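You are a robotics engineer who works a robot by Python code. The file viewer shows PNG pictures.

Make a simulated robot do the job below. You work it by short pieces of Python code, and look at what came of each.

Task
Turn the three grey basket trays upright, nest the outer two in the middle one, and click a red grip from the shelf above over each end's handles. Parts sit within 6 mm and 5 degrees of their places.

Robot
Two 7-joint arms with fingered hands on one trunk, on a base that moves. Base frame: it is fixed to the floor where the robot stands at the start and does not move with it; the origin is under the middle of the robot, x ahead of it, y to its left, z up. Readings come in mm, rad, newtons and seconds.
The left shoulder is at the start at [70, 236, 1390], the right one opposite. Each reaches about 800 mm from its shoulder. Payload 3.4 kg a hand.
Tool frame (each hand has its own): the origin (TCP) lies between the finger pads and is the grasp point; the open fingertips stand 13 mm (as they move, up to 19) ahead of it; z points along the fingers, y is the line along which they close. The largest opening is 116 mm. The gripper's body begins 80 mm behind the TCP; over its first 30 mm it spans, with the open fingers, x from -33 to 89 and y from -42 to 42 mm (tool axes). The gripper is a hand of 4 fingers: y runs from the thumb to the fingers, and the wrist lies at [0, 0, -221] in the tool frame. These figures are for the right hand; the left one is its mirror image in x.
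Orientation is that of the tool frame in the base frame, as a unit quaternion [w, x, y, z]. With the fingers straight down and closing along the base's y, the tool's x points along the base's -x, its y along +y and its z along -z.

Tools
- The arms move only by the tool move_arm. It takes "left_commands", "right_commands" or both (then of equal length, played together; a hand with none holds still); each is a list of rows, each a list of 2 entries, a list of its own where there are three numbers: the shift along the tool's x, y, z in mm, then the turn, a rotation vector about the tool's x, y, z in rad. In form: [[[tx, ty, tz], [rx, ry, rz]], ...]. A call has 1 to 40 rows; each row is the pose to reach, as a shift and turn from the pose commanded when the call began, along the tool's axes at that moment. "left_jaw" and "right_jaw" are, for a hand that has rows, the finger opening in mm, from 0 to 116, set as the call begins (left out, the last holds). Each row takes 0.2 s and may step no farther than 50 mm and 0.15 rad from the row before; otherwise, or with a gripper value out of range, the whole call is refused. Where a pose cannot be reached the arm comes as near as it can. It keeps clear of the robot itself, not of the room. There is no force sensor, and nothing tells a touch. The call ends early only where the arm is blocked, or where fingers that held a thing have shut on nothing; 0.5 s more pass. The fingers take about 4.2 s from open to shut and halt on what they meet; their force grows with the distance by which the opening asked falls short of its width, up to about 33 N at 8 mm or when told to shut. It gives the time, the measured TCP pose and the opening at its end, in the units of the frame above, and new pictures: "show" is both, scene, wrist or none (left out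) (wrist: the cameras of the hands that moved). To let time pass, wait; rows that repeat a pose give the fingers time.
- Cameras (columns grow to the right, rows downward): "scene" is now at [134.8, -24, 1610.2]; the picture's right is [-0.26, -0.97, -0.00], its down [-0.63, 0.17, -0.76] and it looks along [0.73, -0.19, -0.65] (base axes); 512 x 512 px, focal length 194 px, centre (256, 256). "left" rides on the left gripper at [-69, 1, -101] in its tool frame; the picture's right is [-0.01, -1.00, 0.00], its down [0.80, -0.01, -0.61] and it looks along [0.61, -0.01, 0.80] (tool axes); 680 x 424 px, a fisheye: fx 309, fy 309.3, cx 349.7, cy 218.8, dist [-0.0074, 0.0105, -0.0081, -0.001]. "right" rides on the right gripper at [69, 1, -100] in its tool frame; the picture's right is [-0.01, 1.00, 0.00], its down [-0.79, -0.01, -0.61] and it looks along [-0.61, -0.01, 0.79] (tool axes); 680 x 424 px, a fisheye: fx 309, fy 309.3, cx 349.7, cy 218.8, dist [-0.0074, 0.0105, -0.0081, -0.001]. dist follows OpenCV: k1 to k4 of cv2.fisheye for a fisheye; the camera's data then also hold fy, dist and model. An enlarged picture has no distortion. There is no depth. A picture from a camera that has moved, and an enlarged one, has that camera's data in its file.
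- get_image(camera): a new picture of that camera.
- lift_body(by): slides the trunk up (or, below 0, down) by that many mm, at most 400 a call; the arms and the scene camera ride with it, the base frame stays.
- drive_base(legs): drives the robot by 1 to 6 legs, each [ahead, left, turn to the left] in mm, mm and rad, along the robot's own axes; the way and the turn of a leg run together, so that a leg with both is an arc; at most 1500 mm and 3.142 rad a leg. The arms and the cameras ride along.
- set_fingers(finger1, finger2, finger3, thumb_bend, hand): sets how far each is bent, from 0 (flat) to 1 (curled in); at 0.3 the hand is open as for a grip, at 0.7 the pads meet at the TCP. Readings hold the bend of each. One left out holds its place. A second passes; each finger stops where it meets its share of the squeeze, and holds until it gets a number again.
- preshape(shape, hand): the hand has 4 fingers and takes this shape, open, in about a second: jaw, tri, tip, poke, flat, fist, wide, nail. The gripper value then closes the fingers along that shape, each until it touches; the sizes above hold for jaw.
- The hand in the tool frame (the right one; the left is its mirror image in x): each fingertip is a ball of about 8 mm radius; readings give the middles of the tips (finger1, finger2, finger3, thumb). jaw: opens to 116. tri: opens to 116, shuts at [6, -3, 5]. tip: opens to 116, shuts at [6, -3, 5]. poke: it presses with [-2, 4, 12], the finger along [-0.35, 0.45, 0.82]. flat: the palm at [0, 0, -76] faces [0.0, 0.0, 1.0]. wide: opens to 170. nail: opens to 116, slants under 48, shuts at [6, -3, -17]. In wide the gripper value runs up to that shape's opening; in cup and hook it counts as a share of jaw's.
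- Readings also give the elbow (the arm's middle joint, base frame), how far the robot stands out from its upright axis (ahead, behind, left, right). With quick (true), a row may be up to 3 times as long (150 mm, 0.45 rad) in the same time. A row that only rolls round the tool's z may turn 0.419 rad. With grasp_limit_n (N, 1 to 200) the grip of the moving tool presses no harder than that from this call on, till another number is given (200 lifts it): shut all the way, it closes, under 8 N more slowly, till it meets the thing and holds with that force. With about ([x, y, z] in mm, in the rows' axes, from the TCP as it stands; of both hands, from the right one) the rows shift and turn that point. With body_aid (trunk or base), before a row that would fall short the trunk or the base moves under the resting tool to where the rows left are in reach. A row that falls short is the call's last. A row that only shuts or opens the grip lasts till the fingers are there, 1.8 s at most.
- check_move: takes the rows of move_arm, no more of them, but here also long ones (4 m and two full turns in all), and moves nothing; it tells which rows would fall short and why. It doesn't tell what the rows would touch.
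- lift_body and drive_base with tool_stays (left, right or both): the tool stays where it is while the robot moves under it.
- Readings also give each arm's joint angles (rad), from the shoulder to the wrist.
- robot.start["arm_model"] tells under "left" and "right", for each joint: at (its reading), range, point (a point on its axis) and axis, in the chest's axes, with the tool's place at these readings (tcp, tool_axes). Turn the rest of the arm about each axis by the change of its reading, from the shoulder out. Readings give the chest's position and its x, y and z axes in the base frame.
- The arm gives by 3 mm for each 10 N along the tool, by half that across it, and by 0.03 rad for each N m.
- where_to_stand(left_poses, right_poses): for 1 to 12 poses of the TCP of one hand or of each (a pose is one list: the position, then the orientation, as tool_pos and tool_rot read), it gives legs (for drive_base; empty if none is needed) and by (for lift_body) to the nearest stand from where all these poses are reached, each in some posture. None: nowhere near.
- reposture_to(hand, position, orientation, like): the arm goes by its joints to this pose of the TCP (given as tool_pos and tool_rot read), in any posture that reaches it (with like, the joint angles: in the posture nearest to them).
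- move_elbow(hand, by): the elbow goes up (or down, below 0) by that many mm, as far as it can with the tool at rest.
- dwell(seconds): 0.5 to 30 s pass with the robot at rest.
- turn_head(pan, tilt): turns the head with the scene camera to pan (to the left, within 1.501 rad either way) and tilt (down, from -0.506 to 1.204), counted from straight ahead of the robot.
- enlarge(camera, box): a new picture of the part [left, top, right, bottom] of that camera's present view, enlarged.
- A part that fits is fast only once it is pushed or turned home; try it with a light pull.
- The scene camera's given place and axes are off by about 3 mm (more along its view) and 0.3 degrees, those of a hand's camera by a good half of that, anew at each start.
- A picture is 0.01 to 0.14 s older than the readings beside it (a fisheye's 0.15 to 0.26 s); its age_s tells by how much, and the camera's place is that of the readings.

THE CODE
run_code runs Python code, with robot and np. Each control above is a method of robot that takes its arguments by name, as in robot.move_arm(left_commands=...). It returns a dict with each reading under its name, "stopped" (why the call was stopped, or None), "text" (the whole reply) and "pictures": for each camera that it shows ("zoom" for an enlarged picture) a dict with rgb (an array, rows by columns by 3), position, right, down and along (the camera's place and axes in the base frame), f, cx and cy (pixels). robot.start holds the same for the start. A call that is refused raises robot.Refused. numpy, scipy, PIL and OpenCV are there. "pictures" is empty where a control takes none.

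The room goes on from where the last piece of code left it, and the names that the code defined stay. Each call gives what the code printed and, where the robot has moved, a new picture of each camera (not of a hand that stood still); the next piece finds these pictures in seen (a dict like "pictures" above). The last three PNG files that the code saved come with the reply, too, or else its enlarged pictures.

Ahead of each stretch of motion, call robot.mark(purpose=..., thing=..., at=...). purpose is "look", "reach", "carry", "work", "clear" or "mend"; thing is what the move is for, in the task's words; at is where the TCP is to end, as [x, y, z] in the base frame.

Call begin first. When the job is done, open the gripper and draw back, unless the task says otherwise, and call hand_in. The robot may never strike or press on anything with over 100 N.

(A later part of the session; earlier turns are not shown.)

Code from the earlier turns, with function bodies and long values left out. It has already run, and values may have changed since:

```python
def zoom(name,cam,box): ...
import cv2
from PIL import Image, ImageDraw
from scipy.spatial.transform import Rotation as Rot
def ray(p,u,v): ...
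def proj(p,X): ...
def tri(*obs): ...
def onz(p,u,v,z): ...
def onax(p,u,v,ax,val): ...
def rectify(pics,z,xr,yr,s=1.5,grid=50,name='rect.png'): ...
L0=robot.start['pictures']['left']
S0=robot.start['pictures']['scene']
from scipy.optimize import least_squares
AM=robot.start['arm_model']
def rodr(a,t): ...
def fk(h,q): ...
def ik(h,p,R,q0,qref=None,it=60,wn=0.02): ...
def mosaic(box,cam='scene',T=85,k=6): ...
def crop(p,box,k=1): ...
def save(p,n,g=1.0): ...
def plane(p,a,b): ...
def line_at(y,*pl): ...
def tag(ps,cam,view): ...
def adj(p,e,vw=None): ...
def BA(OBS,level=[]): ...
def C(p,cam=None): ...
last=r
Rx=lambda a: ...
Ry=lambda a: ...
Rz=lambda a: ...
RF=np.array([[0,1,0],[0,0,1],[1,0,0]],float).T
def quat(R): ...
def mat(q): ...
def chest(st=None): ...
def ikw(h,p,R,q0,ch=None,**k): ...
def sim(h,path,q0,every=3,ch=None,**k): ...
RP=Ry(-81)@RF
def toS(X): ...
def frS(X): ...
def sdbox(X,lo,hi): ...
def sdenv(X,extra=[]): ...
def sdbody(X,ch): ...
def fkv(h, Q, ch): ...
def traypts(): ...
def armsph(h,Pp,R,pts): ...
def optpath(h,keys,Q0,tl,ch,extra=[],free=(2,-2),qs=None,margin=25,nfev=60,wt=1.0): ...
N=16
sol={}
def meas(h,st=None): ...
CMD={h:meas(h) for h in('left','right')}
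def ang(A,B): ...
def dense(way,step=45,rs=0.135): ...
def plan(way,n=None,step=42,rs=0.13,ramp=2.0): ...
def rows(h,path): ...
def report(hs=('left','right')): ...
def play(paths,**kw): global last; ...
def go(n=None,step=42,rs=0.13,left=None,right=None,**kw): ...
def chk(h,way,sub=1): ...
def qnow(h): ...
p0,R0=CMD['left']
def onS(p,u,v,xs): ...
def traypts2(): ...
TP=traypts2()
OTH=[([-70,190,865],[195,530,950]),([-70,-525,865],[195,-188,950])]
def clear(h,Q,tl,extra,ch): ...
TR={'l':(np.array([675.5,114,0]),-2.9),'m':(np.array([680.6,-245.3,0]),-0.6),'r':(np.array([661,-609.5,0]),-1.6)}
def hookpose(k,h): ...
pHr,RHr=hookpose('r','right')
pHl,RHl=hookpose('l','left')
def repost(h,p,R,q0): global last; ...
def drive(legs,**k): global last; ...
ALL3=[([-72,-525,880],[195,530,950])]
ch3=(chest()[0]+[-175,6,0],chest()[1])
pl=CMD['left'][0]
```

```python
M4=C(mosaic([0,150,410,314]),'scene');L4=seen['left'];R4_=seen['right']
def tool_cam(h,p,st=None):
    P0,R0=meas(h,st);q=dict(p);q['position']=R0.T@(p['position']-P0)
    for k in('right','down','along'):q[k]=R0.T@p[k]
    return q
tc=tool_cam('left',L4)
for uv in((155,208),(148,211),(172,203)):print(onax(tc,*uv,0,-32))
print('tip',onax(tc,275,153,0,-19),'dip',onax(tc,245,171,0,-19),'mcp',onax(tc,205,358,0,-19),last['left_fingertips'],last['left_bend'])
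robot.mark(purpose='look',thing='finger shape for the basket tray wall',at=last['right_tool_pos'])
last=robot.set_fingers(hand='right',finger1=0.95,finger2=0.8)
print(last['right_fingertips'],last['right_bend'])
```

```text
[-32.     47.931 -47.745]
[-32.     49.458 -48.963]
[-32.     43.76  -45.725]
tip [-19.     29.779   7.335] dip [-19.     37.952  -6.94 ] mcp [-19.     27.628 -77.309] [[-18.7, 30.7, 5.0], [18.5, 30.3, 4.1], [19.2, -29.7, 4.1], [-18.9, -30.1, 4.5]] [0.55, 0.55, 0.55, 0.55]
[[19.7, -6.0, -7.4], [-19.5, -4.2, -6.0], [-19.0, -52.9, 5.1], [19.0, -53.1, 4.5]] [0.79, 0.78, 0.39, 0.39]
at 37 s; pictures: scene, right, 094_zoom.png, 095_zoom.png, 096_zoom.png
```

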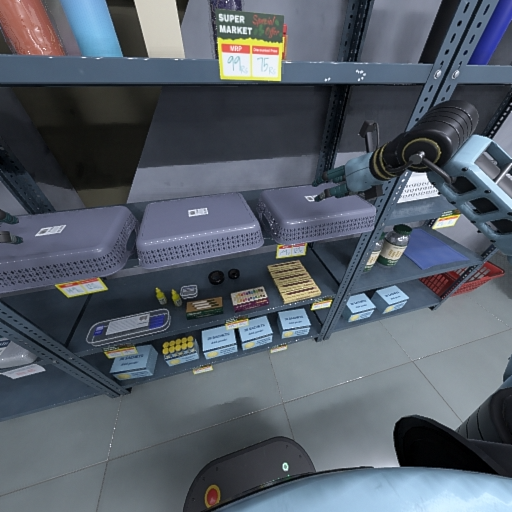

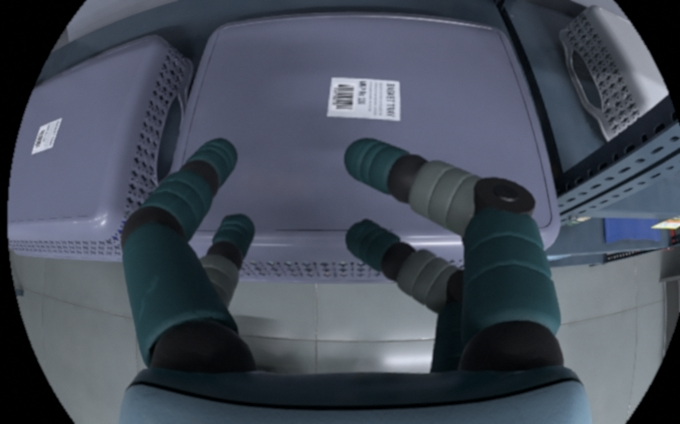

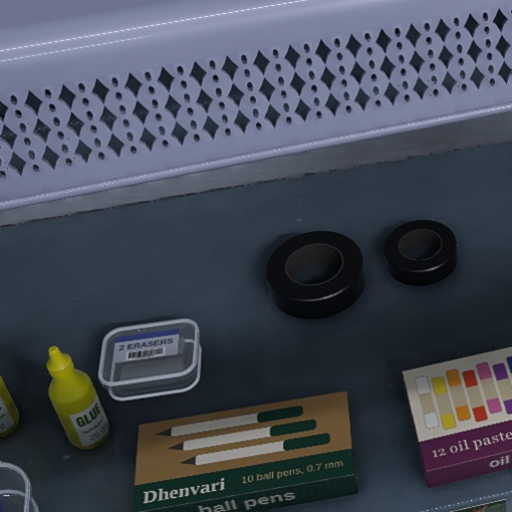

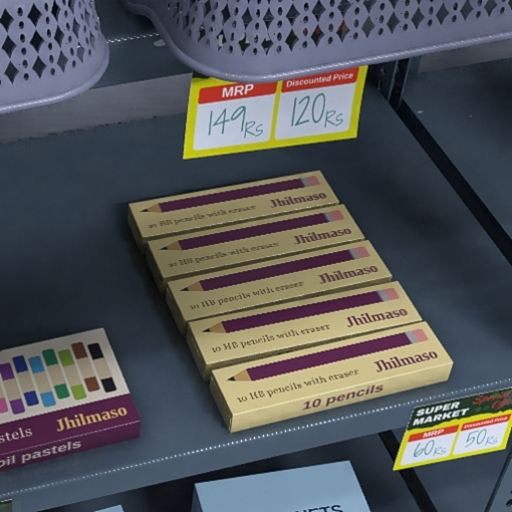

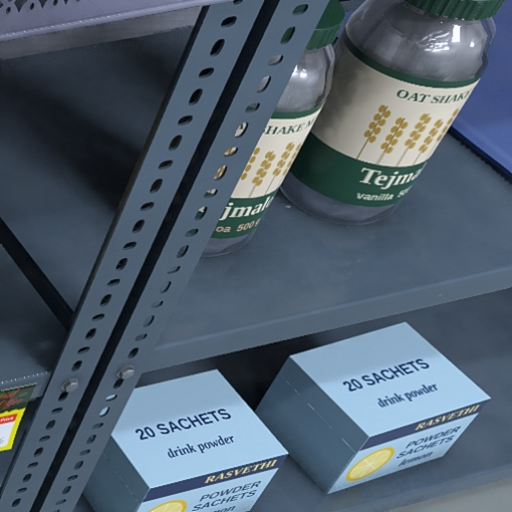

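```python
g=robot.get_image(camera='right');print(g['text'])
tcr=tool_cam('right',g['pictures']['right'])
print('pip',onax(tcr,507,196,0,32),'dip',onax(tcr,408,177,0,19),'tip',onax(tcr,364,159,0,19))
z=zoom('f1','right',[100,100,580,400]);save(z,'a.png',.7)
```

```text
taken
pip [ 32.     41.587 -44.604] dip [ 19.     22.763 -13.641] tip [19.     8.658 -0.417]
f1 0.93 times; it has an f, cx and cy of its own (680, 680, 3) {'position': array([ 406.5, -593.8, 1137.7]), 'right': array([-0.037, -0.999, -0.003]), 'down': array([-0.967,  0.037, -0.254]), 'along': array([ 0.254, -0.006, -0.967]), 'f': 286.0, 'cx': 363.8, 'cy': 285.0, 'age_s': 0.234}
at 37 s; pictures: a.png
```

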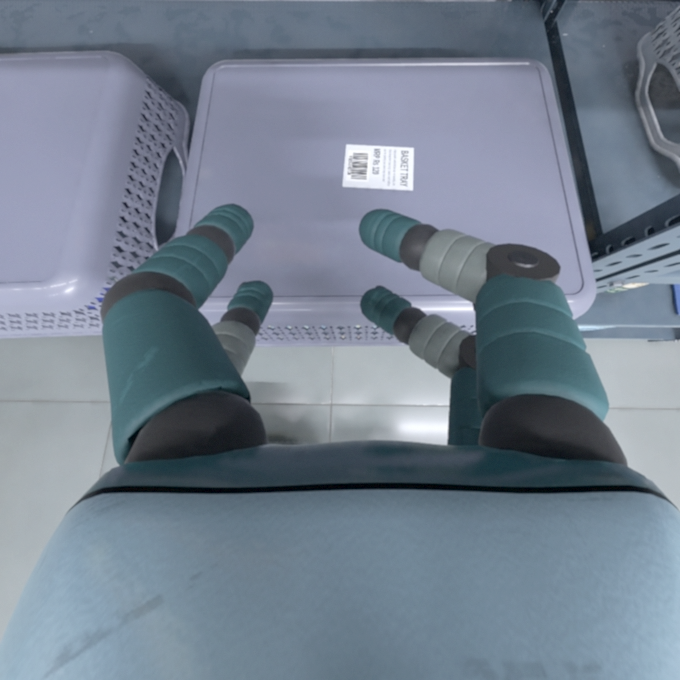

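```python
ch=chest()
def optpath(h,keys,Q0,tl,ch,extra=[],free=(1,-1),qs=None,margin=25,nfev=60,wt=1.0,aextra=[],j2max=1.0,amargin=None):
    rg=np.array(AM[h]['range']);N=len(Q0);am=amargin or margin
    def f(x):
        Q=x.reshape(N,7);Pp,R,pts=fkv(h,Q,ch);r=[]
        for i,(p,Rk) in keys.items():
            r+=[(Pp[i]-p)/2,Rot.from_matrix(Rk@R[i].T).as_rotvec()*100]
        if qs is not None:r.append((Q[0]-qs)*20)
        r+=[(np.diff(Q,axis=0)*[1.5,1.5,1.5,1,.7,.7,.5]).ravel(),np.diff(Q,2,axis=0).ravel()*3,np.diff(Pp,axis=0).ravel()/120*wt,np.diff(Pp,2,axis=0).ravel()/50*wt,np.diff(R,axis=0).ravel()*1.0*wt]
        r.append(np.maximum(0,np.maximum(Q-rg[:,1],rg[:,0]-Q)+0.25).ravel()*8)
        r.append(np.maximum(0,Q[:,1]-j2max)*5)
        S,rad=armsph(h,Pp,R,pts)
        r.append(np.maximum(0,am+rad-sdenv(S,aextra)).ravel()/10);r.append(np.maximum(0,40+rad-sdbody(S,ch)).ravel()/10)
        if aextra:r.append(np.maximum(0,am+45-sdenv(Pp[free[0]:free[1]],aextra)).ravel()/10)
        if tl is not None:
            T=Pp[:,None]+np.einsum('nij,kj->nki',R,tl)
            r.append(np.maximum(0,margin-sdenv(T[free[0]:free[1]],extra)).ravel()/10);r.append(np.maximum(0,2*margin-sdbody(T,ch)).ravel()/10)
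        return np.concatenate(r)
    s=least_squares(f,np.array(Q0).ravel(),max_nfev=nfev);return s.x.reshape(N,7),s.cost
def q2way(h,Q,ch):
    Pp,R,_=fkv(h,Q,ch);return [(p,Rot.from_matrix(r).as_matrix()) for p,r in zip(Pp,R)]
WAY={}
for h,tg,q0 in(('right',np.array([400,-255,845.]),[.2,0.3,-.8,1.5,.4,1.3,-.6]),('left',np.array([400,115,835.]),[.2,0.5,-.4,1.5,.4,1.3,-.3])):
    Rt=Ry(-60)@RF;qb=ikw(h,tg,Rt,q0)[0];n=14
    Q,c=optpath(h,{0:CMD[h],n-1:(tg,Rt)},np.linspace(qnow(h),qb,n),None,ch,qs=qnow(h),margin=30,wt=2,aextra=ALL3,j2max=1.5);print(h,c)
    clear(h,Q,None,ALL3,ch);WAY[h]=q2way(h,Q,ch)[1:-1]+[(tg,Rt)];chk(h,WAY[h])
```

```text
right 8.87835149039844
0 [ 1.36  1.31 -0.77  2.   -1.91  1.4  -0.96] [ 445. -593. 1022.] z [ 0.79 -0.03 -0.61] y [-0.03 -1.    0.  ] arm env 96 body 245 
1 [ 1.36  1.36 -0.72  1.98 -1.61  1.37 -0.87] [ 418. -566. 1023.] z [ 0.72  0.19 -0.67] y [-0.01 -0.96 -0.28] arm env 106 body 252 
2 [ 1.32  1.42 -0.7   1.96 -1.33  1.33 -0.79] [ 392. -539. 1018.] z [ 0.61  0.4  -0.68] y [-0.03 -0.85 -0.53] arm env 122 body 260 
3 [ 1.25  1.46 -0.71  1.94 -1.06  1.28 -0.73] [ 370. -513. 1007.] z [ 0.48  0.6  -0.65] y [-0.12 -0.68 -0.72] arm env 146 body 266 
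4 [ 1.15  1.5  -0.74  1.93 -0.8   1.22 -0.7 ] [ 350. -486.  992.] z [ 0.33  0.76 -0.56] y [-0.25 -0.5  -0.83] arm env 182 body 271 
5 [ 1.04  1.5  -0.78  1.93 -0.55  1.17 -0.7 ] [ 334. -459.  975.] z [ 0.19  0.89 -0.42] y [-0.42 -0.31 -0.85] arm env 156 body 264 
6 [ 0.92  1.46 -0.84  1.92 -0.33  1.14 -0.73] [ 323. -433.  957.] z [ 0.07  0.97 -0.22] y [-0.59 -0.14 -0.8 ] arm env 123 body 250 
7 [ 0.81  1.35 -0.9   1.88 -0.14  1.15 -0.8 ] [ 319. -407.  938.] z [-0.02  1.    0.01] y [-0.72 -0.   -0.69] arm env 107 body 242 
8 [ 0.71  1.2  -0.96  1.82  0.04  1.18 -0.86] [ 320. -381.  919.] z [-0.06  0.96  0.28] y [-0.84  0.1  -0.54] arm env 112 body 237 
9 [ 0.62  1.01 -1.02  1.73  0.2   1.23 -0.92] [ 324. -355.  901.] z [-0.03  0.85  0.53] y [-0.92  0.18 -0.34] arm env 123 body 228 
10 [ 0.54  0.8  -1.08  1.63  0.36  1.3  -0.96] [ 333. -330.  883.] z [0.05 0.68 0.73] y [-0.97  0.2  -0.12] arm env 128 body 190 
11 [ 0.49  0.58 -1.12  1.51  0.52  1.37 -0.97] [ 347. -305.  867.] z [0.18 0.47 0.86] y [-0.98  0.18  0.11] arm env 130 body 145 
12 [ 0.46  0.36 -1.15  1.37  0.7   1.44 -0.95] [ 368. -280.  854.] z [0.34 0.24 0.91] y [-0.94  0.11  0.32] arm env 119 body 98 
13 [ 0.47  0.13 -1.16  1.22  0.91  1.49 -0.91] [ 400. -255.  845.] z [0.5  0.   0.87] y [-0.87  0.    0.5 ] arm env 98 body 59 
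34 right hand would fall short: row 26, 27, 28, 29, 30, 31, 32, 33, 34 (row 26: the arm would meet the robot's body; short by 5.0 mm and 2.164 rad; another posture of the arm reaches the last pose; with body_aid the robot looks for a place from which the rows are in reach)
right fingertips at the last pose, as now bent (base frame): [[400.0, -236.0, 835.0], [399.0, -274.0, 838.0], [447.0, -274.0, 823.0], [447.0, -236.0, 823.0]]
left 7.100722820698165
0 [ 2.4   1.42 -1.91  2.01 -1.76  1.2  -0.96] [ 465.  111. 1018.] z [ 0.79 -0.04 -0.62] y [ 0.05  1.   -0.  ] arm env 108 body 252 
1 [ 2.32  1.44 -1.76  1.9  -1.51  1.28 -0.94] [ 447.  112. 1023.] z [ 0.7  -0.18 -0.69] y [ 0.01  0.97 -0.25] arm env 106 body 269 
2 [ 2.21  1.45 -1.64  1.78 -1.27  1.35 -0.91] [ 431.  113. 1021.] z [ 0.59 -0.36 -0.73] y [-0.06  0.88 -0.48] arm env 113 body 280 
3 [ 2.08  1.47 -1.55  1.67 -1.05  1.41 -0.88] [ 415.  114. 1015.] z [ 0.47 -0.54 -0.7 ] y [-0.16  0.73 -0.66] arm env 117 body 283 
4 [ 1.92  1.49 -1.47  1.56 -0.82  1.46 -0.85] [ 400.  115. 1006.] z [ 0.35 -0.7  -0.62] y [-0.28  0.55 -0.78] arm env 105 body 284 
5 [ 1.75  1.51 -1.41  1.48 -0.59  1.5  -0.82] [387. 116. 994.] z [ 0.24 -0.84 -0.48] y [-0.43  0.36 -0.83] arm env 100 body 285 
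6 [ 1.56  1.52 -1.38  1.41 -0.35  1.53 -0.8 ] [377. 116. 979.] z [ 0.16 -0.94 -0.3 ] y [-0.58  0.16 -0.8 ] arm env 104 body 285 
7 [ 1.35  1.5  -1.36  1.36 -0.09  1.58 -0.78] [371. 116. 962.] z [ 0.1  -0.99 -0.08] y [-0.72 -0.02 -0.69] arm env 114 body 284 
8 [ 1.14  1.46 -1.35  1.32  0.17  1.63 -0.77] [368. 116. 942.] z [ 0.08 -0.98  0.17] y [-0.84 -0.16 -0.52] arm env 112 body 283 
9 [ 0.94  1.4  -1.34  1.31  0.41  1.69 -0.74] [367. 115. 921.] z [ 0.11 -0.9   0.41] y [-0.92 -0.26 -0.31] arm env 127 body 279 
10 [ 0.76  1.32 -1.32  1.32  0.65  1.73 -0.69] [370. 115. 899.] z [ 0.19 -0.76  0.63] y [-0.95 -0.3  -0.07] arm env 130 body 273 
11 [ 0.61  1.23 -1.29  1.36  0.87  1.76 -0.63] [375. 114. 877.] z [ 0.29 -0.54  0.79] y [-0.95 -0.26  0.17] arm env 129 body 264 
12 [ 0.5   1.13 -1.25  1.41  1.08  1.77 -0.54] [385. 115. 855.] z [ 0.41 -0.29  0.87] y [-0.91 -0.16  0.37] arm env 125 body 251 
13 [ 0.43  1.01 -1.19  1.46  1.29  1.76 -0.45] [400. 115. 835.] z [ 0.5  -0.    0.87] y [-0.87 -0.    0.5 ] arm env 117 body 228 
34 left hand would fall short: row 26, 27, 28, 29, 30, 31, 32, 33, 34 (row 26: joint 4 at its end (1 is at the shoulder); short by 5.0 mm and 3.019 rad; another posture of the arm reaches the last pose; with body_aid the robot looks for a place from which the rows are in reach)
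left fingertips at the last pose, as now bent (base frame): [[377.0, 96.0, 854.0], [376.0, 134.0, 853.0], [428.0, 134.0, 823.0], [429.0, 96.0, 824.0]]
at 37 s; pictures: scene
```

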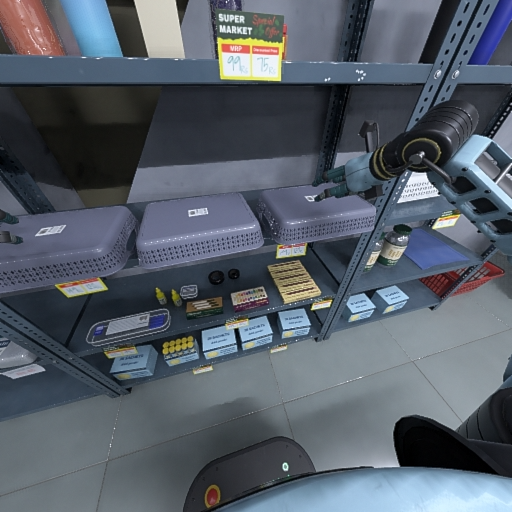

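```python
def rows(h,path):
    p0,R0=CMD[h];out=[];prev=np.zeros(3)
    for p,R in path:
        v=Rot.from_matrix(R0.T@R).as_rotvec();n=np.linalg.norm(v)
        if n>1e-6:
            w=v*(1-2*np.pi/n)
            if np.linalg.norm(w-prev)<np.linalg.norm(v-prev):v=w
        prev=v;out.append([(R0.T@(p-p0)).round(2).tolist(),v.round(4).tolist()])
    return out
for h in WAY:chk(h,WAY[h])
```

```text
34 every row is in reach
right fingertips at the last pose, as now bent (base frame): [[400.0, -236.0, 835.0], [399.0, -274.0, 838.0], [447.0, -274.0, 823.0], [447.0, -236.0, 823.0]]
34 every row is in reach
left fingertips at the last pose, as now bent (base frame): [[377.0, 96.0, 854.0], [376.0, 134.0, 853.0], [428.0, 134.0, 823.0], [429.0, 96.0, 824.0]]
at 37 s; pictures: scene
```

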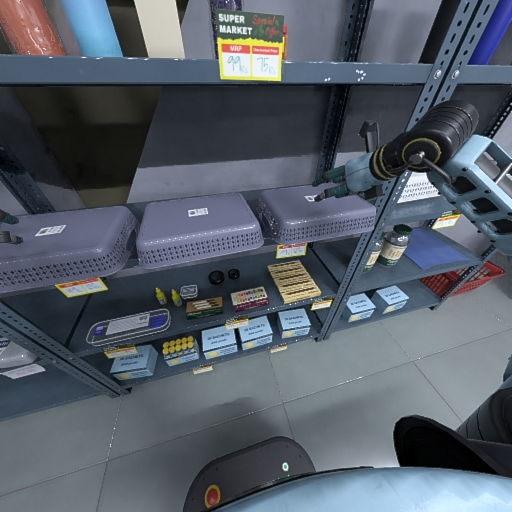

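```python
print(onz(L0,115,68,0),onz(L4,80,310,0))
save(crop(S0,[0,60,200,320],3),'a.png');save(crop(L0,[0,0,340,250],3),'b.png',.7);save(crop(R0 if isinstance(R0,dict) else robot.start['pictures']['right'],[480,60,680,424],2.5),'c.png',.7)
```

```text
[ 328.487 1424.287    0.   ] [ 320.636 1427.744    0.   ]
at 37 s; pictures: a.png, b.png, c.png
```

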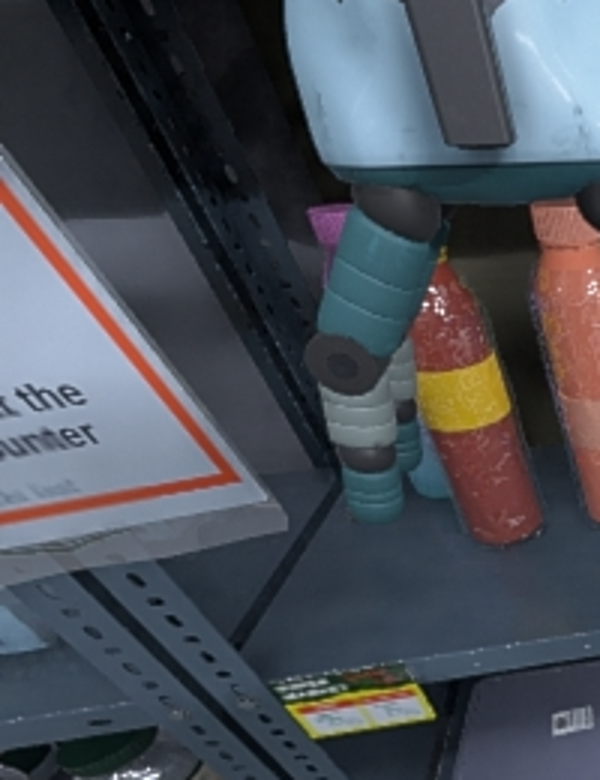

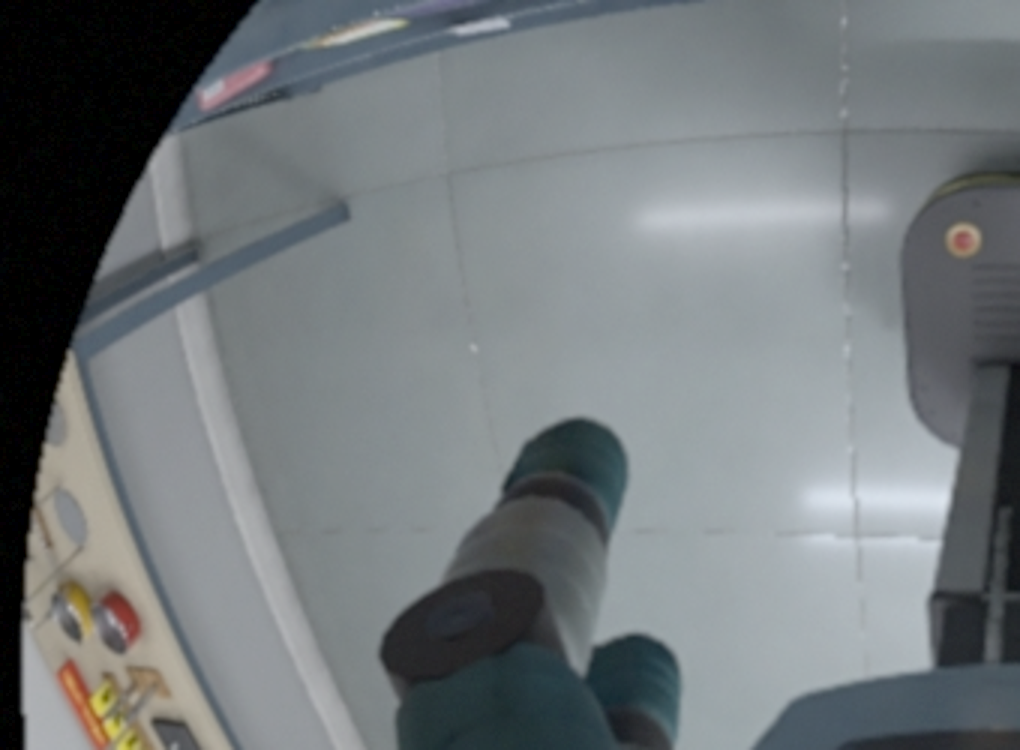

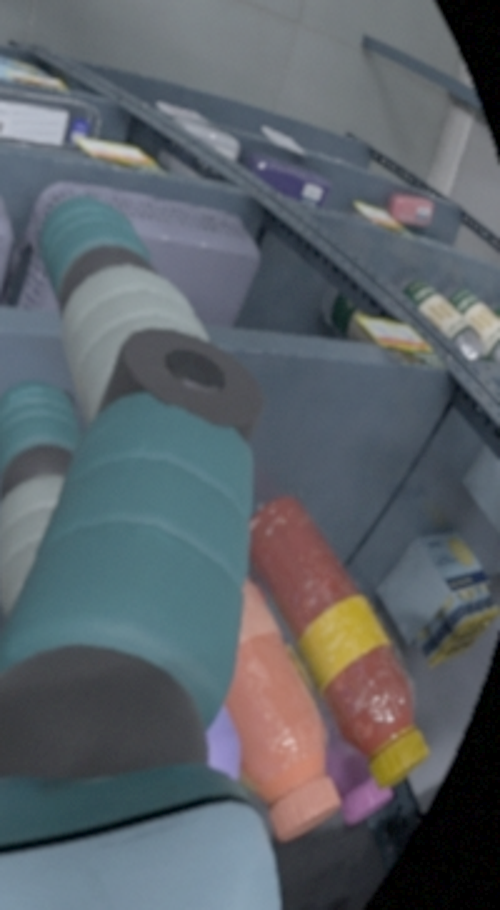

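```python
robot.mark(purpose='reach',thing='front walls of the middle and left basket trays',at=[444,-246,910])
go(left=WAY['left'],right=WAY['right'],rs=0.14)
print(last['right_fingertips'],last['right_bend'])
```

```text
t 45.1 stopped None chest [-82.2, -228.2, 990.2]
left [400.3 116.8 834.8] err [ 0.3  1.8 -0.2] [ 0. -0.  0.] w 44.0 q [0.681, 1.038, -1.545, 1.463, 1.428, 1.888, -0.473] elb [108.2, 221.3, 866.8]
right [ 397.8 -254.5  845.6] err [-2.2  0.5  0.6] [-0.006 -0.002  0.003] w 34.4 q [0.368, 0.089, -1.016, 1.236, 0.754, 1.419, -0.853] elb [88.0, -471.0, 743.1]
[[18.9, -19.9, -31.8], [-18.9, -6.3, -7.5], [-19.0, -52.9, 5.1], [19.0, -53.1, 4.5]] [0.95, 0.8, 0.39, 0.39]
at 45 s; pictures: scene, right, left
```

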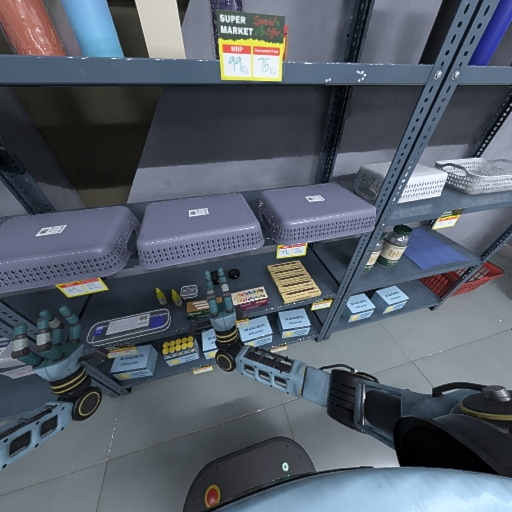

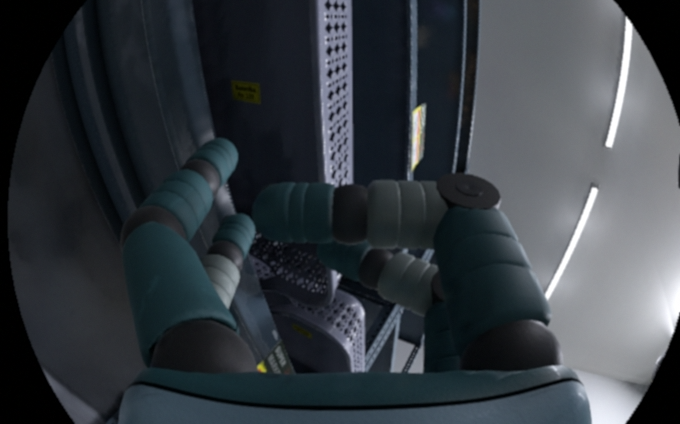

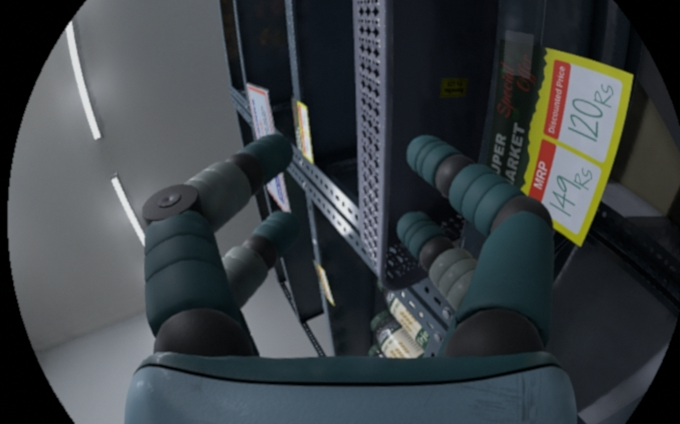

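```python
Rp5=seen['right'];Lp5=seen['left']
tcr=tool_cam('right',C(Rp5,'right'));tcl=tool_cam('left',Lp5)
print('0.95: pip',onax(tcr,468,190,0,31),'dip',onax(tcr,349,214,0,19),'tip',onax(tcr,279,212,0,19),proj(tcr,[[19,-19.9,-31.8],[19,-53,4.5],[-19,-53,5]]))
print('0.39: dip',onax(tcr,203,176,0,19),'pip',onax(tcr,153,235,0,19))
zr=C(zoom('f2','right',[200,60,520,380]),'right');zl=zoom('f3','left',[130,60,450,380])
def side(p,xv,name):
    s=6;ys=np.arange(-70,70,1/s);zs=np.arange(25,-85,-1/s);Y,Zz=np.meshgrid(ys,zs)
    uv=proj(p,np.stack([np.full(Y.size,xv),Y.ravel(),Zz.ravel()],1)).reshape(Y.shape+(2,)).astype(np.float32)-.5
    im=cv2.remap(np.array(p['rgb']),uv[...,0],uv[...,1],cv2.INTER_CUBIC);I=Image.fromarray((255*(im/255.)**.6).astype(np.uint8));d=ImageDraw.Draw(I,'RGBA')
    for y in range(-70,70,10):d.line([((y+70)*s,0),((y+70)*s,999)],fill=(255,255,0,60));d.text(((y+70)*s,0),str(y))
    for z in range(-80,25,10):d.line([(0,(25-z)*s),(999,(25-z)*s)],fill=(255,255,0,60));d.text((0,(25-z)*s),str(z))
    I.save(name)
side(tcr,19,'a.png');side(tcl,-19,'b.png')
M5=C(mosaic([0,250,246,414]),'scene');save(M5,'c.png',.7)
```

```text
0.95: pip [ 31.     28.274 -40.456] dip [ 19.      0.033 -33.491] tip [ 19.    -19.158 -32.267] [[276.702 211.032]
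 [215.053 158.176]
 [235.383 231.617]]
0.39: dip [ 19.    -52.275  -9.727] pip [ 19.    -55.673 -42.403]
f2 1.70 times; it has an f, cx and cy of its own (680, 680, 3) {'position': array([ 347.4, -186.4,  758.9]), 'right': array([-0.867, -0.009,  0.499]), 'down': array([-0.294, -0.798, -0.526]), 'along': array([ 0.403, -0.603,  0.689]), 'f': 525.0, 'cx': 313.0, 'cy': 336.7, 'age_s': 0.251}
f3 1.54 times; it has an f, cx and cy of its own (680, 680, 3) {'position': array([350.3,  46.3, 747.5]), 'right': array([ 0.867, -0.009, -0.499]), 'down': array([-0.296,  0.795, -0.529]), 'along': array([0.402, 0.606, 0.686]), 'f': 475.5, 'cx': 485.3, 'cy': 336.6, 'age_s': 0.198}
at 45 s; pictures: a.png, b.png, c.png
```

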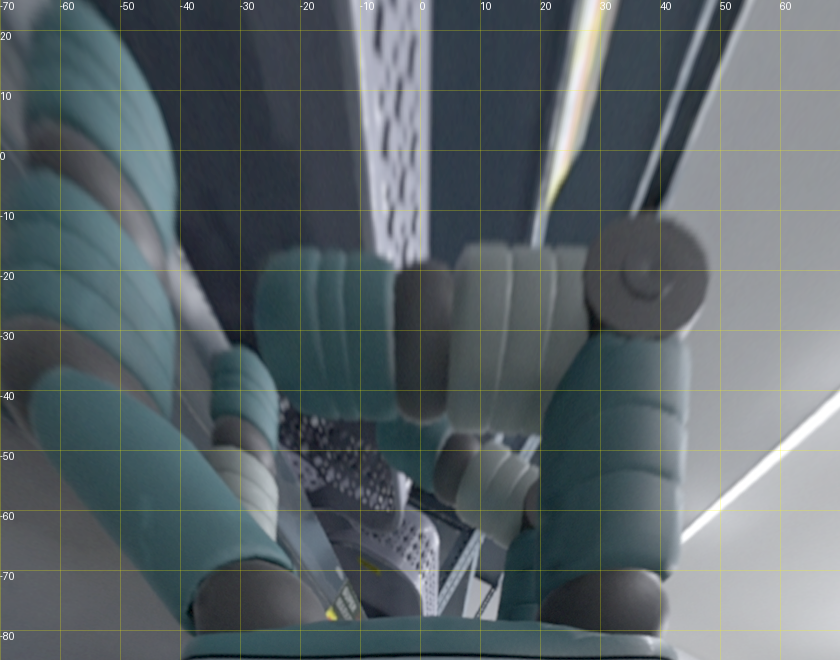

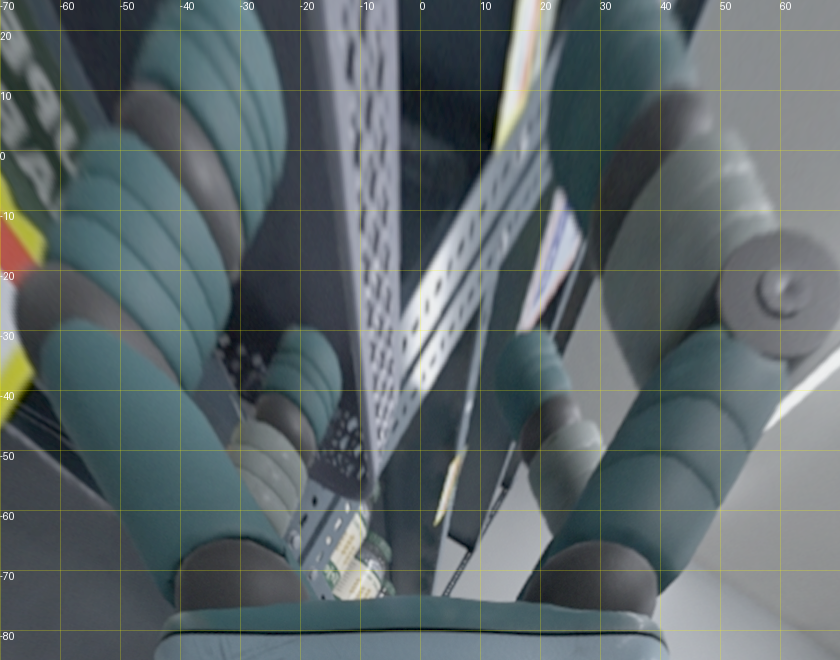

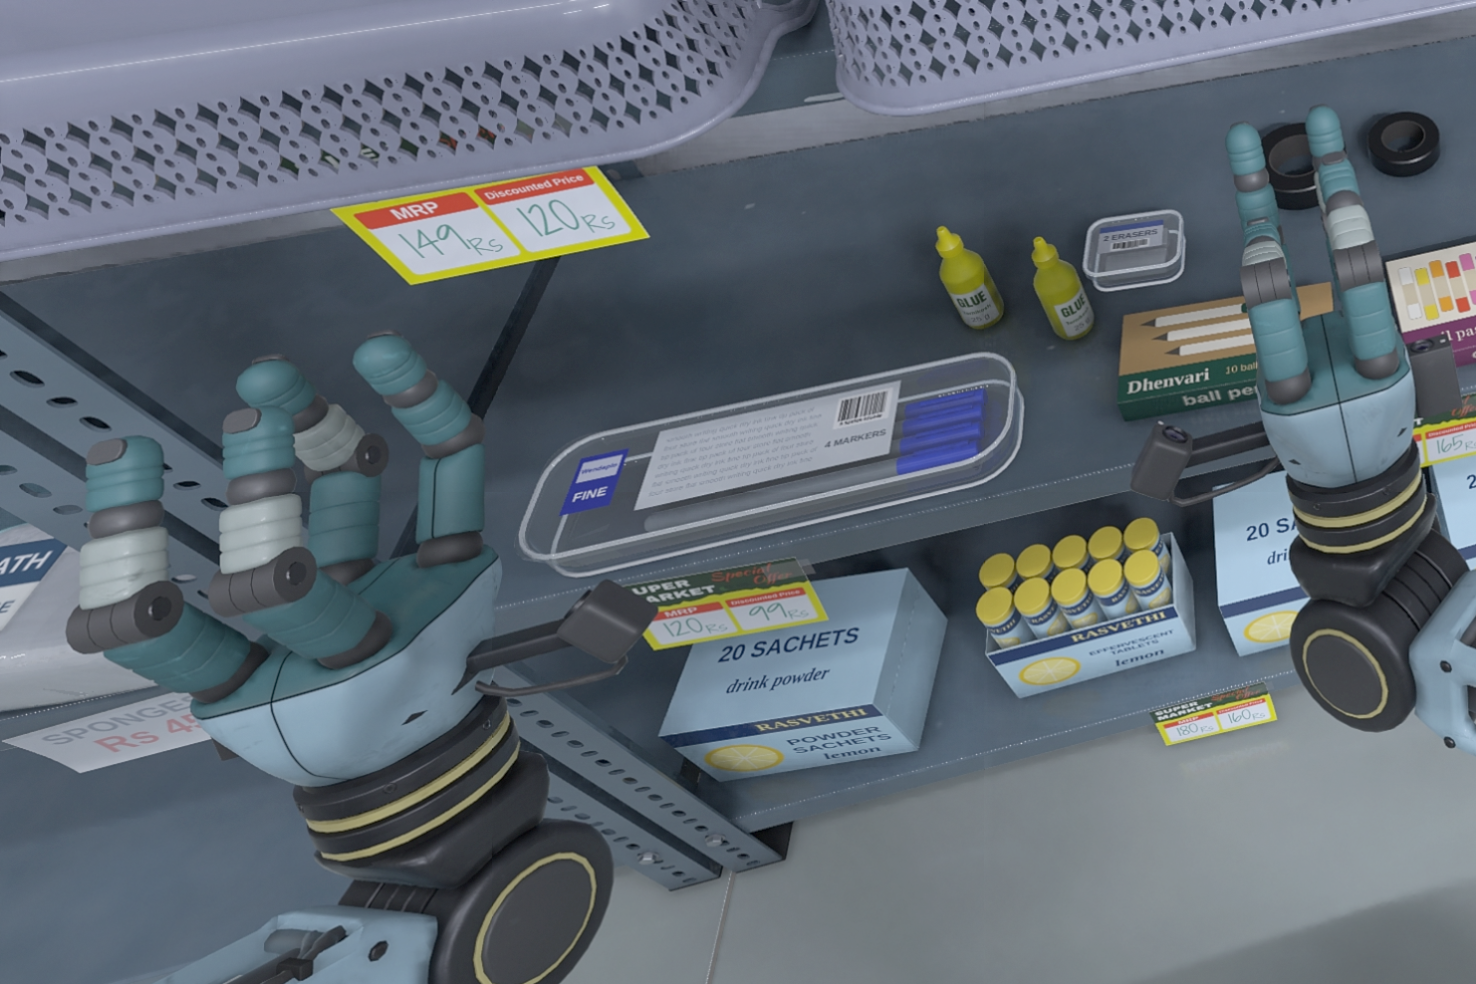

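```python
EL=54
def grasp(k):
    c,y=TR[k];R=Rz(y)@Ry(-EL)@RF
    f=lambda dx,z:c+Rz(y)@[-130.5+dx,0,z]
    return [(f(-15,900),R),(f(-11,923),R),(f(-0.5,935.5),R)]
G=grasp('m')
robot.mark(purpose='reach',thing='front wall of the middle basket tray',at=G[-1][0].round().tolist())
last=robot.set_fingers(hand='right',finger1=0.89,finger2=0.89);print(last['right_fingertips'],last['right_bend'])
go(right=G,step=20)
```

```text
[[18.8, -17.4, -22.6], [-18.5, -16.2, -20.6], [-19.0, -52.9, 5.1], [19.0, -53.1, 4.5]] [0.89, 0.88, 0.39, 0.39]
t 47.9 stopped None chest [-82.6, -228.6, 989.9]
right [ 434.1 -245.1  934.7] err [-3.2  0.3 -0.8] [ 0.001 -0.004  0.005] w 30.2 q [0.405, 0.082, -0.913, 1.511, 0.902, 1.077, -1.04] elb [98.4, -472.7, 746.4]
at 48 s; pictures: scene, right
```

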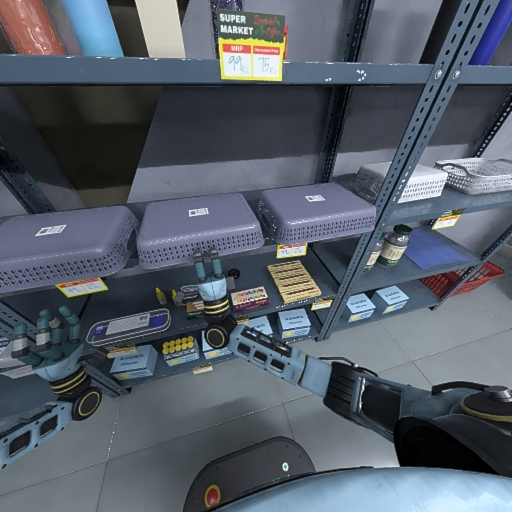

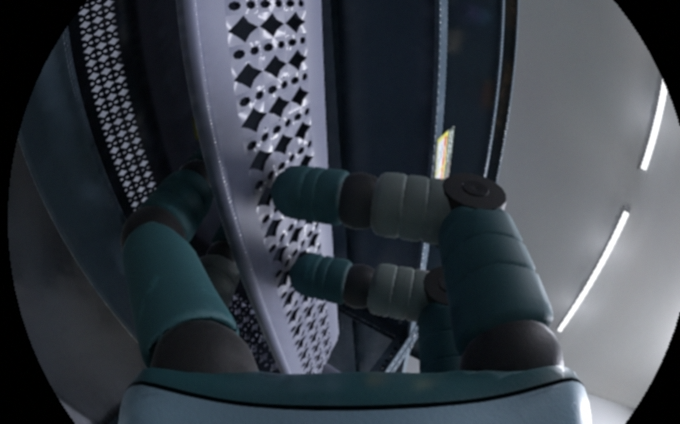

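```python
last=robot.set_fingers(hand='right',finger3=0.72,thumb_bend=0.72);print(last['right_fingertips'],last['right_bend']);report(['right'])
```

```text
[[19.3, -12.9, -18.3], [-18.0, -14.6, -18.8], [-19.5, -20.7, 6.7], [19.4, -18.1, 9.4]] [0.86, 0.87, 0.61, 0.68]
t 49.2 stopped None chest [-82.5, -228.6, 989.9]
right [ 434.8 -246.9  934.6] err [-2.5 -1.5 -0.9] [-0.004  0.009  0.003] w 13.1 q [0.396, 0.087, -0.911, 1.525, 0.908, 1.065, -1.051] elb [98.6, -471.6, 743.5]
at 49 s; pictures: scene, right
```

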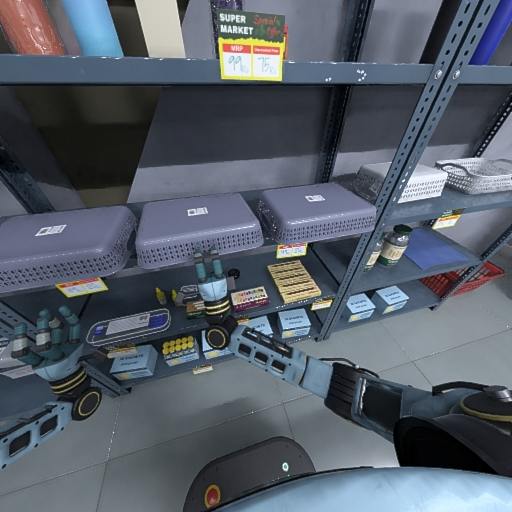

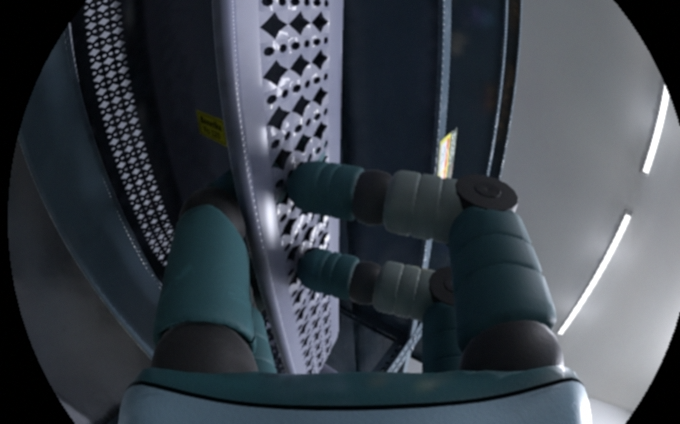

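```python
robot.mark(purpose='carry',thing='middle grey basket tray',at=[550,-245,880])
p0,R0_=CMD['right']
go(right=[(p0+[-3,0,40],R0_),(p0+[-15,0,100],R0_)],step=22)
print(last['right_fingertips'],last['right_bend'])
```

```text
t 51.0 stopped None chest [-82.5, -228.6, 989.6]
right [ 423.4 -246.2 1035.3] err [ 1.1 -0.8 -0.2] [-0.003  0.011  0.003] w 13.0 q [0.4, 0.031, -0.81, 1.801, 1.042, 0.798, -1.307] elb [101.7, -459.7, 746.2]
[[19.3, -12.9, -18.3], [-19.3, -13.8, -20.7], [-19.5, -20.7, 6.7], [18.3, -19.0, 9.6]] [0.86, 0.87, 0.61, 0.68]
at 51 s; pictures: scene, right
```

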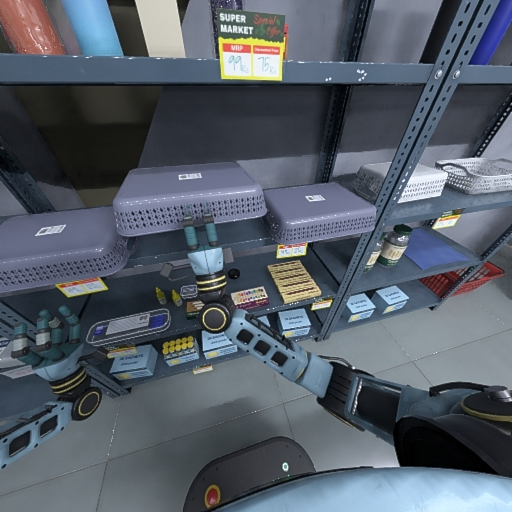

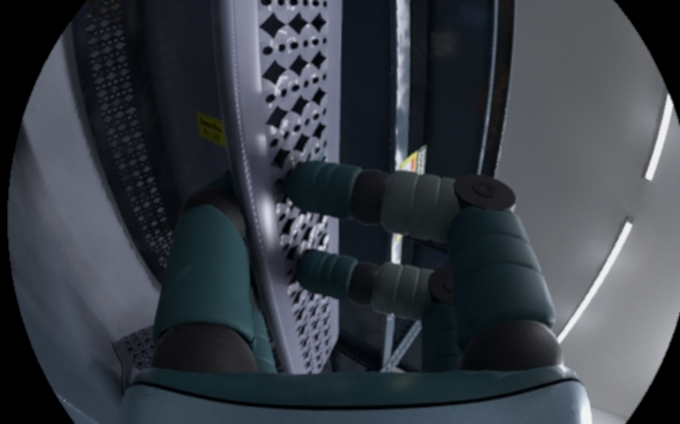

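```python
def rrect(hx,hy,rr,z,n=8):
    o=[]
    for k,(sx,sy) in enumerate(((1,1),(-1,1),(-1,-1),(1,-1))):
        for a in np.linspace(0,90,n)+90*k:o.append([sx*(hx-rr)+rr*np.cos(np.radians(a)),sy*(hy-rr)+rr*np.sin(np.radians(a)),z])
    return np.array(o+[o[0]])
def densify(L,st=6):
    o=[]
    for a,b in zip(L[:-1],L[1:]):
        n=max(1,int(np.linalg.norm(b-a)/st));o+=[a+(b-a)*i/n for i in range(n)]
    return np.array(o+[L[-1]])
WIRE=[rrect(130.5,164,38,64.5),rrect(101,135.5,10,0)]+[np.array([[-75,s*164,65],[-45,s*167,83],[45,s*167,83],[75,s*164,65]],float) for s in(-1,1)]
def overlay(p,poses,name,g=.75,wire=None,pts=None):
    I=Image.fromarray((255*(np.array(p['rgb'])/255.)**g).astype(np.uint8));d=ImageDraw.Draw(I)
    for (c,R),col in zip(poses,['yellow','lime','cyan','red']):
        for L in (wire or WIRE):d.line([tuple(a) for a in proj(p,c+densify(np.array(L,float))@R.T)],fill=col)
    if pts is not None:
        for u,v in proj(p,pts):d.ellipse([u-3,v-3,u+3,v+3],outline='red')
    I.save(name)
ph,Rh=meas('right')
Tm=(ph+[126,0,10],Ry(1.5)@Rx(180))
M6=C(mosaic([100,140,284,304]),'scene');overlay(M6,[Tm],'a.png');overlay(crop(C(seen['right'],'right'),[0,0,680,424],1.5),[Tm],'b.png')
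def inhand(h,T):
    p,R=meas(h);return R.T@(T[0]-p),R.T@T[1]
def hand_for(T,ih):
    R=T[1]@ih[1].T;return T[0]-R@ih[0],R
IH={'right':inhand('right',Tm)}
ch=chest();tl=IH['right'][0]+TP@IH['right'][1].T
end=hand_for((np.array([600,-245,985.]),Rz(-1)@Ry(-3)),IH['right']);print(end)
LH=[([-330,265,560],[-40,440,870])]
Q,c=optpath('right',{0:CMD['right'],N-1:end},sol['B2'],tl,ch,OTH+LH,qs=qnow('right'),margin=45,nfev=50,aextra=[]);print(c);clear('right',Q,tl,OTH+LH,ch);sol['m']=Q
WAY['right']=q2way('right',Q,ch)[1:-1]+[end];chk('right',WAY['right'])
```

```text
(array([ 473.801, -242.797,  991.698]), array([[-0.018, -0.787,  0.617],
       [-1.   ,  0.013, -0.013],
       [ 0.003, -0.617, -0.787]]))
2.325559589947985
0 [ 0.41  0.03 -0.81  1.79  1.04  0.81 -1.29] [ 422. -245. 1036.] z [ 0.59 -0.    0.81] y [-0.81  0.    0.59] arm env 124 body 39 tray env 23 body 350 xmax 174 z 963..1045 y -413..-79
1 [ 0.4   0.15 -0.85  1.86  0.96  0.81 -1.39] [ 395. -246. 1030.] z [0.52 0.09 0.85] y [-0.85  0.18  0.5 ] arm env 136 body 59 tray env 45 body 322 xmax 153 z 940..1081 y -438..-97
2 [ 0.39  0.26 -0.9   1.92  0.91  0.81 -1.48] [ 368. -240. 1023.] z [0.47 0.18 0.87] y [-0.87  0.3   0.4 ] arm env 153 body 67 tray env 56 body 288 xmax 135 z 921..1113 y -442..-100
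3 [ 0.39  0.35 -0.95  1.99  0.86  0.79 -1.56] [ 343. -229. 1015.] z [0.42 0.29 0.86] y [-0.87  0.39  0.29] arm env 170 body 75 tray env 53 body 257 xmax 115 z 907..1143 y -433..-97
4 [ 0.41  0.43 -1.    2.04  0.82  0.74 -1.65] [ 321. -216. 1008.] z [0.37 0.4  0.84] y [-0.87  0.46  0.17] arm env 185 body 76 tray env 47 body 228 xmax 97 z 890..1171 y -414..-95
5 [ 0.44  0.51 -1.03  2.1   0.8   0.65 -1.75] [ 305. -201. 1001.] z [0.33 0.52 0.79] y [-0.86  0.51  0.02] arm env 193 body 83 tray env 45 body 197 xmax 83 z 875..1198 y -385..-94
6 [ 0.51  0.59 -1.05  2.15  0.8   0.52 -1.83] [ 297. -186.  994.] z [0.29 0.66 0.69] y [-0.84  0.53 -0.14] arm env 191 body 95 tray env 45 body 173 xmax 77 z 863..1222 y -343..-98
7 [ 0.6   0.65 -1.06  2.2   0.82  0.33 -1.91] [ 299. -172.  989.] z [0.28 0.78 0.56] y [-0.8   0.51 -0.32] arm env 182 body 108 tray env 46 body 163 xmax 79 z 860..1238 y -294..-100
8 [ 0.72  0.7  -1.05  2.24  0.86  0.11 -1.97] [ 307. -161.  984.] z [0.28 0.88 0.38] y [-0.75  0.44 -0.49] arm env 170 body 120 tray env 45 body 161 xmax 86 z 865..1255 y -242..-96
9 [ 0.86  0.73 -1.04  2.27  0.91 -0.16 -2.02] [ 319. -154.  979.] z [0.31 0.94 0.17] y [-0.69  0.34 -0.64] arm env 160 body 131 tray env 45 body 163 xmax 96 z 878..1258 y -215..-72
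10 [ 1.02  0.71 -1.04  2.26  0.95 -0.45 -2.06] [ 336. -154.  975.] z [ 0.37  0.93 -0.05] y [-0.63  0.21 -0.75] arm env 156 body 138 tray env 45 body 181 xmax 110 z 884..1244 y -244..-15
11 [ 1.18  0.66 -1.04  2.22  1.   -0.74 -2.08] [ 359. -160.  973.] z [ 0.45  0.85 -0.26] y [-0.6   0.07 -0.8 ] arm env 159 body 143 tray env 45 body 202 xmax 131 z 896..1215 y -275..23
12 [ 1.33  0.58 -1.05  2.12  1.04 -1.03 -2.06] [ 388. -174.  975.] z [ 0.54  0.72 -0.45] y [-0.62 -0.02 -0.78] arm env 160 body 151 tray env 47 body 240 xmax 162 z 910..1178 y -308..33
13 [ 1.48  0.47 -1.08  1.97  1.07 -1.3  -2.04] [ 419. -192.  979.] z [ 0.6   0.52 -0.6 ] y [-0.68 -0.06 -0.73] arm env 148 body 164 tray env 65 body 290 xmax 191 z 928..1138 y -341..17
14 [ 1.61  0.34 -1.13  1.77  1.07 -1.55 -2.02] [ 449. -215.  984.] z [ 0.64  0.27 -0.72] y [-0.74 -0.05 -0.67] arm env 140 body 176 tray env 56 body 344 xmax 214 z 953..1104 y -377..-24
15 [ 1.72  0.2  -1.2   1.51  1.05 -1.76 -2.  ] [ 474. -243.  992.] z [ 0.62 -0.01 -0.79] y [-0.79  0.01 -0.62] arm env 123 body 175 tray env 50 body 402 xmax 222 z 983..1070 y -413..-77
30 every row is in reach
right fingertips at the last pose, as now bent (base frame): [[470.0, -262.0, 1014.0], [471.0, -224.0, 1016.0], [493.0, -224.0, 999.0], [492.0, -262.0, 996.0]]
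at 51 s; pictures: scene, a.png, b.png
```

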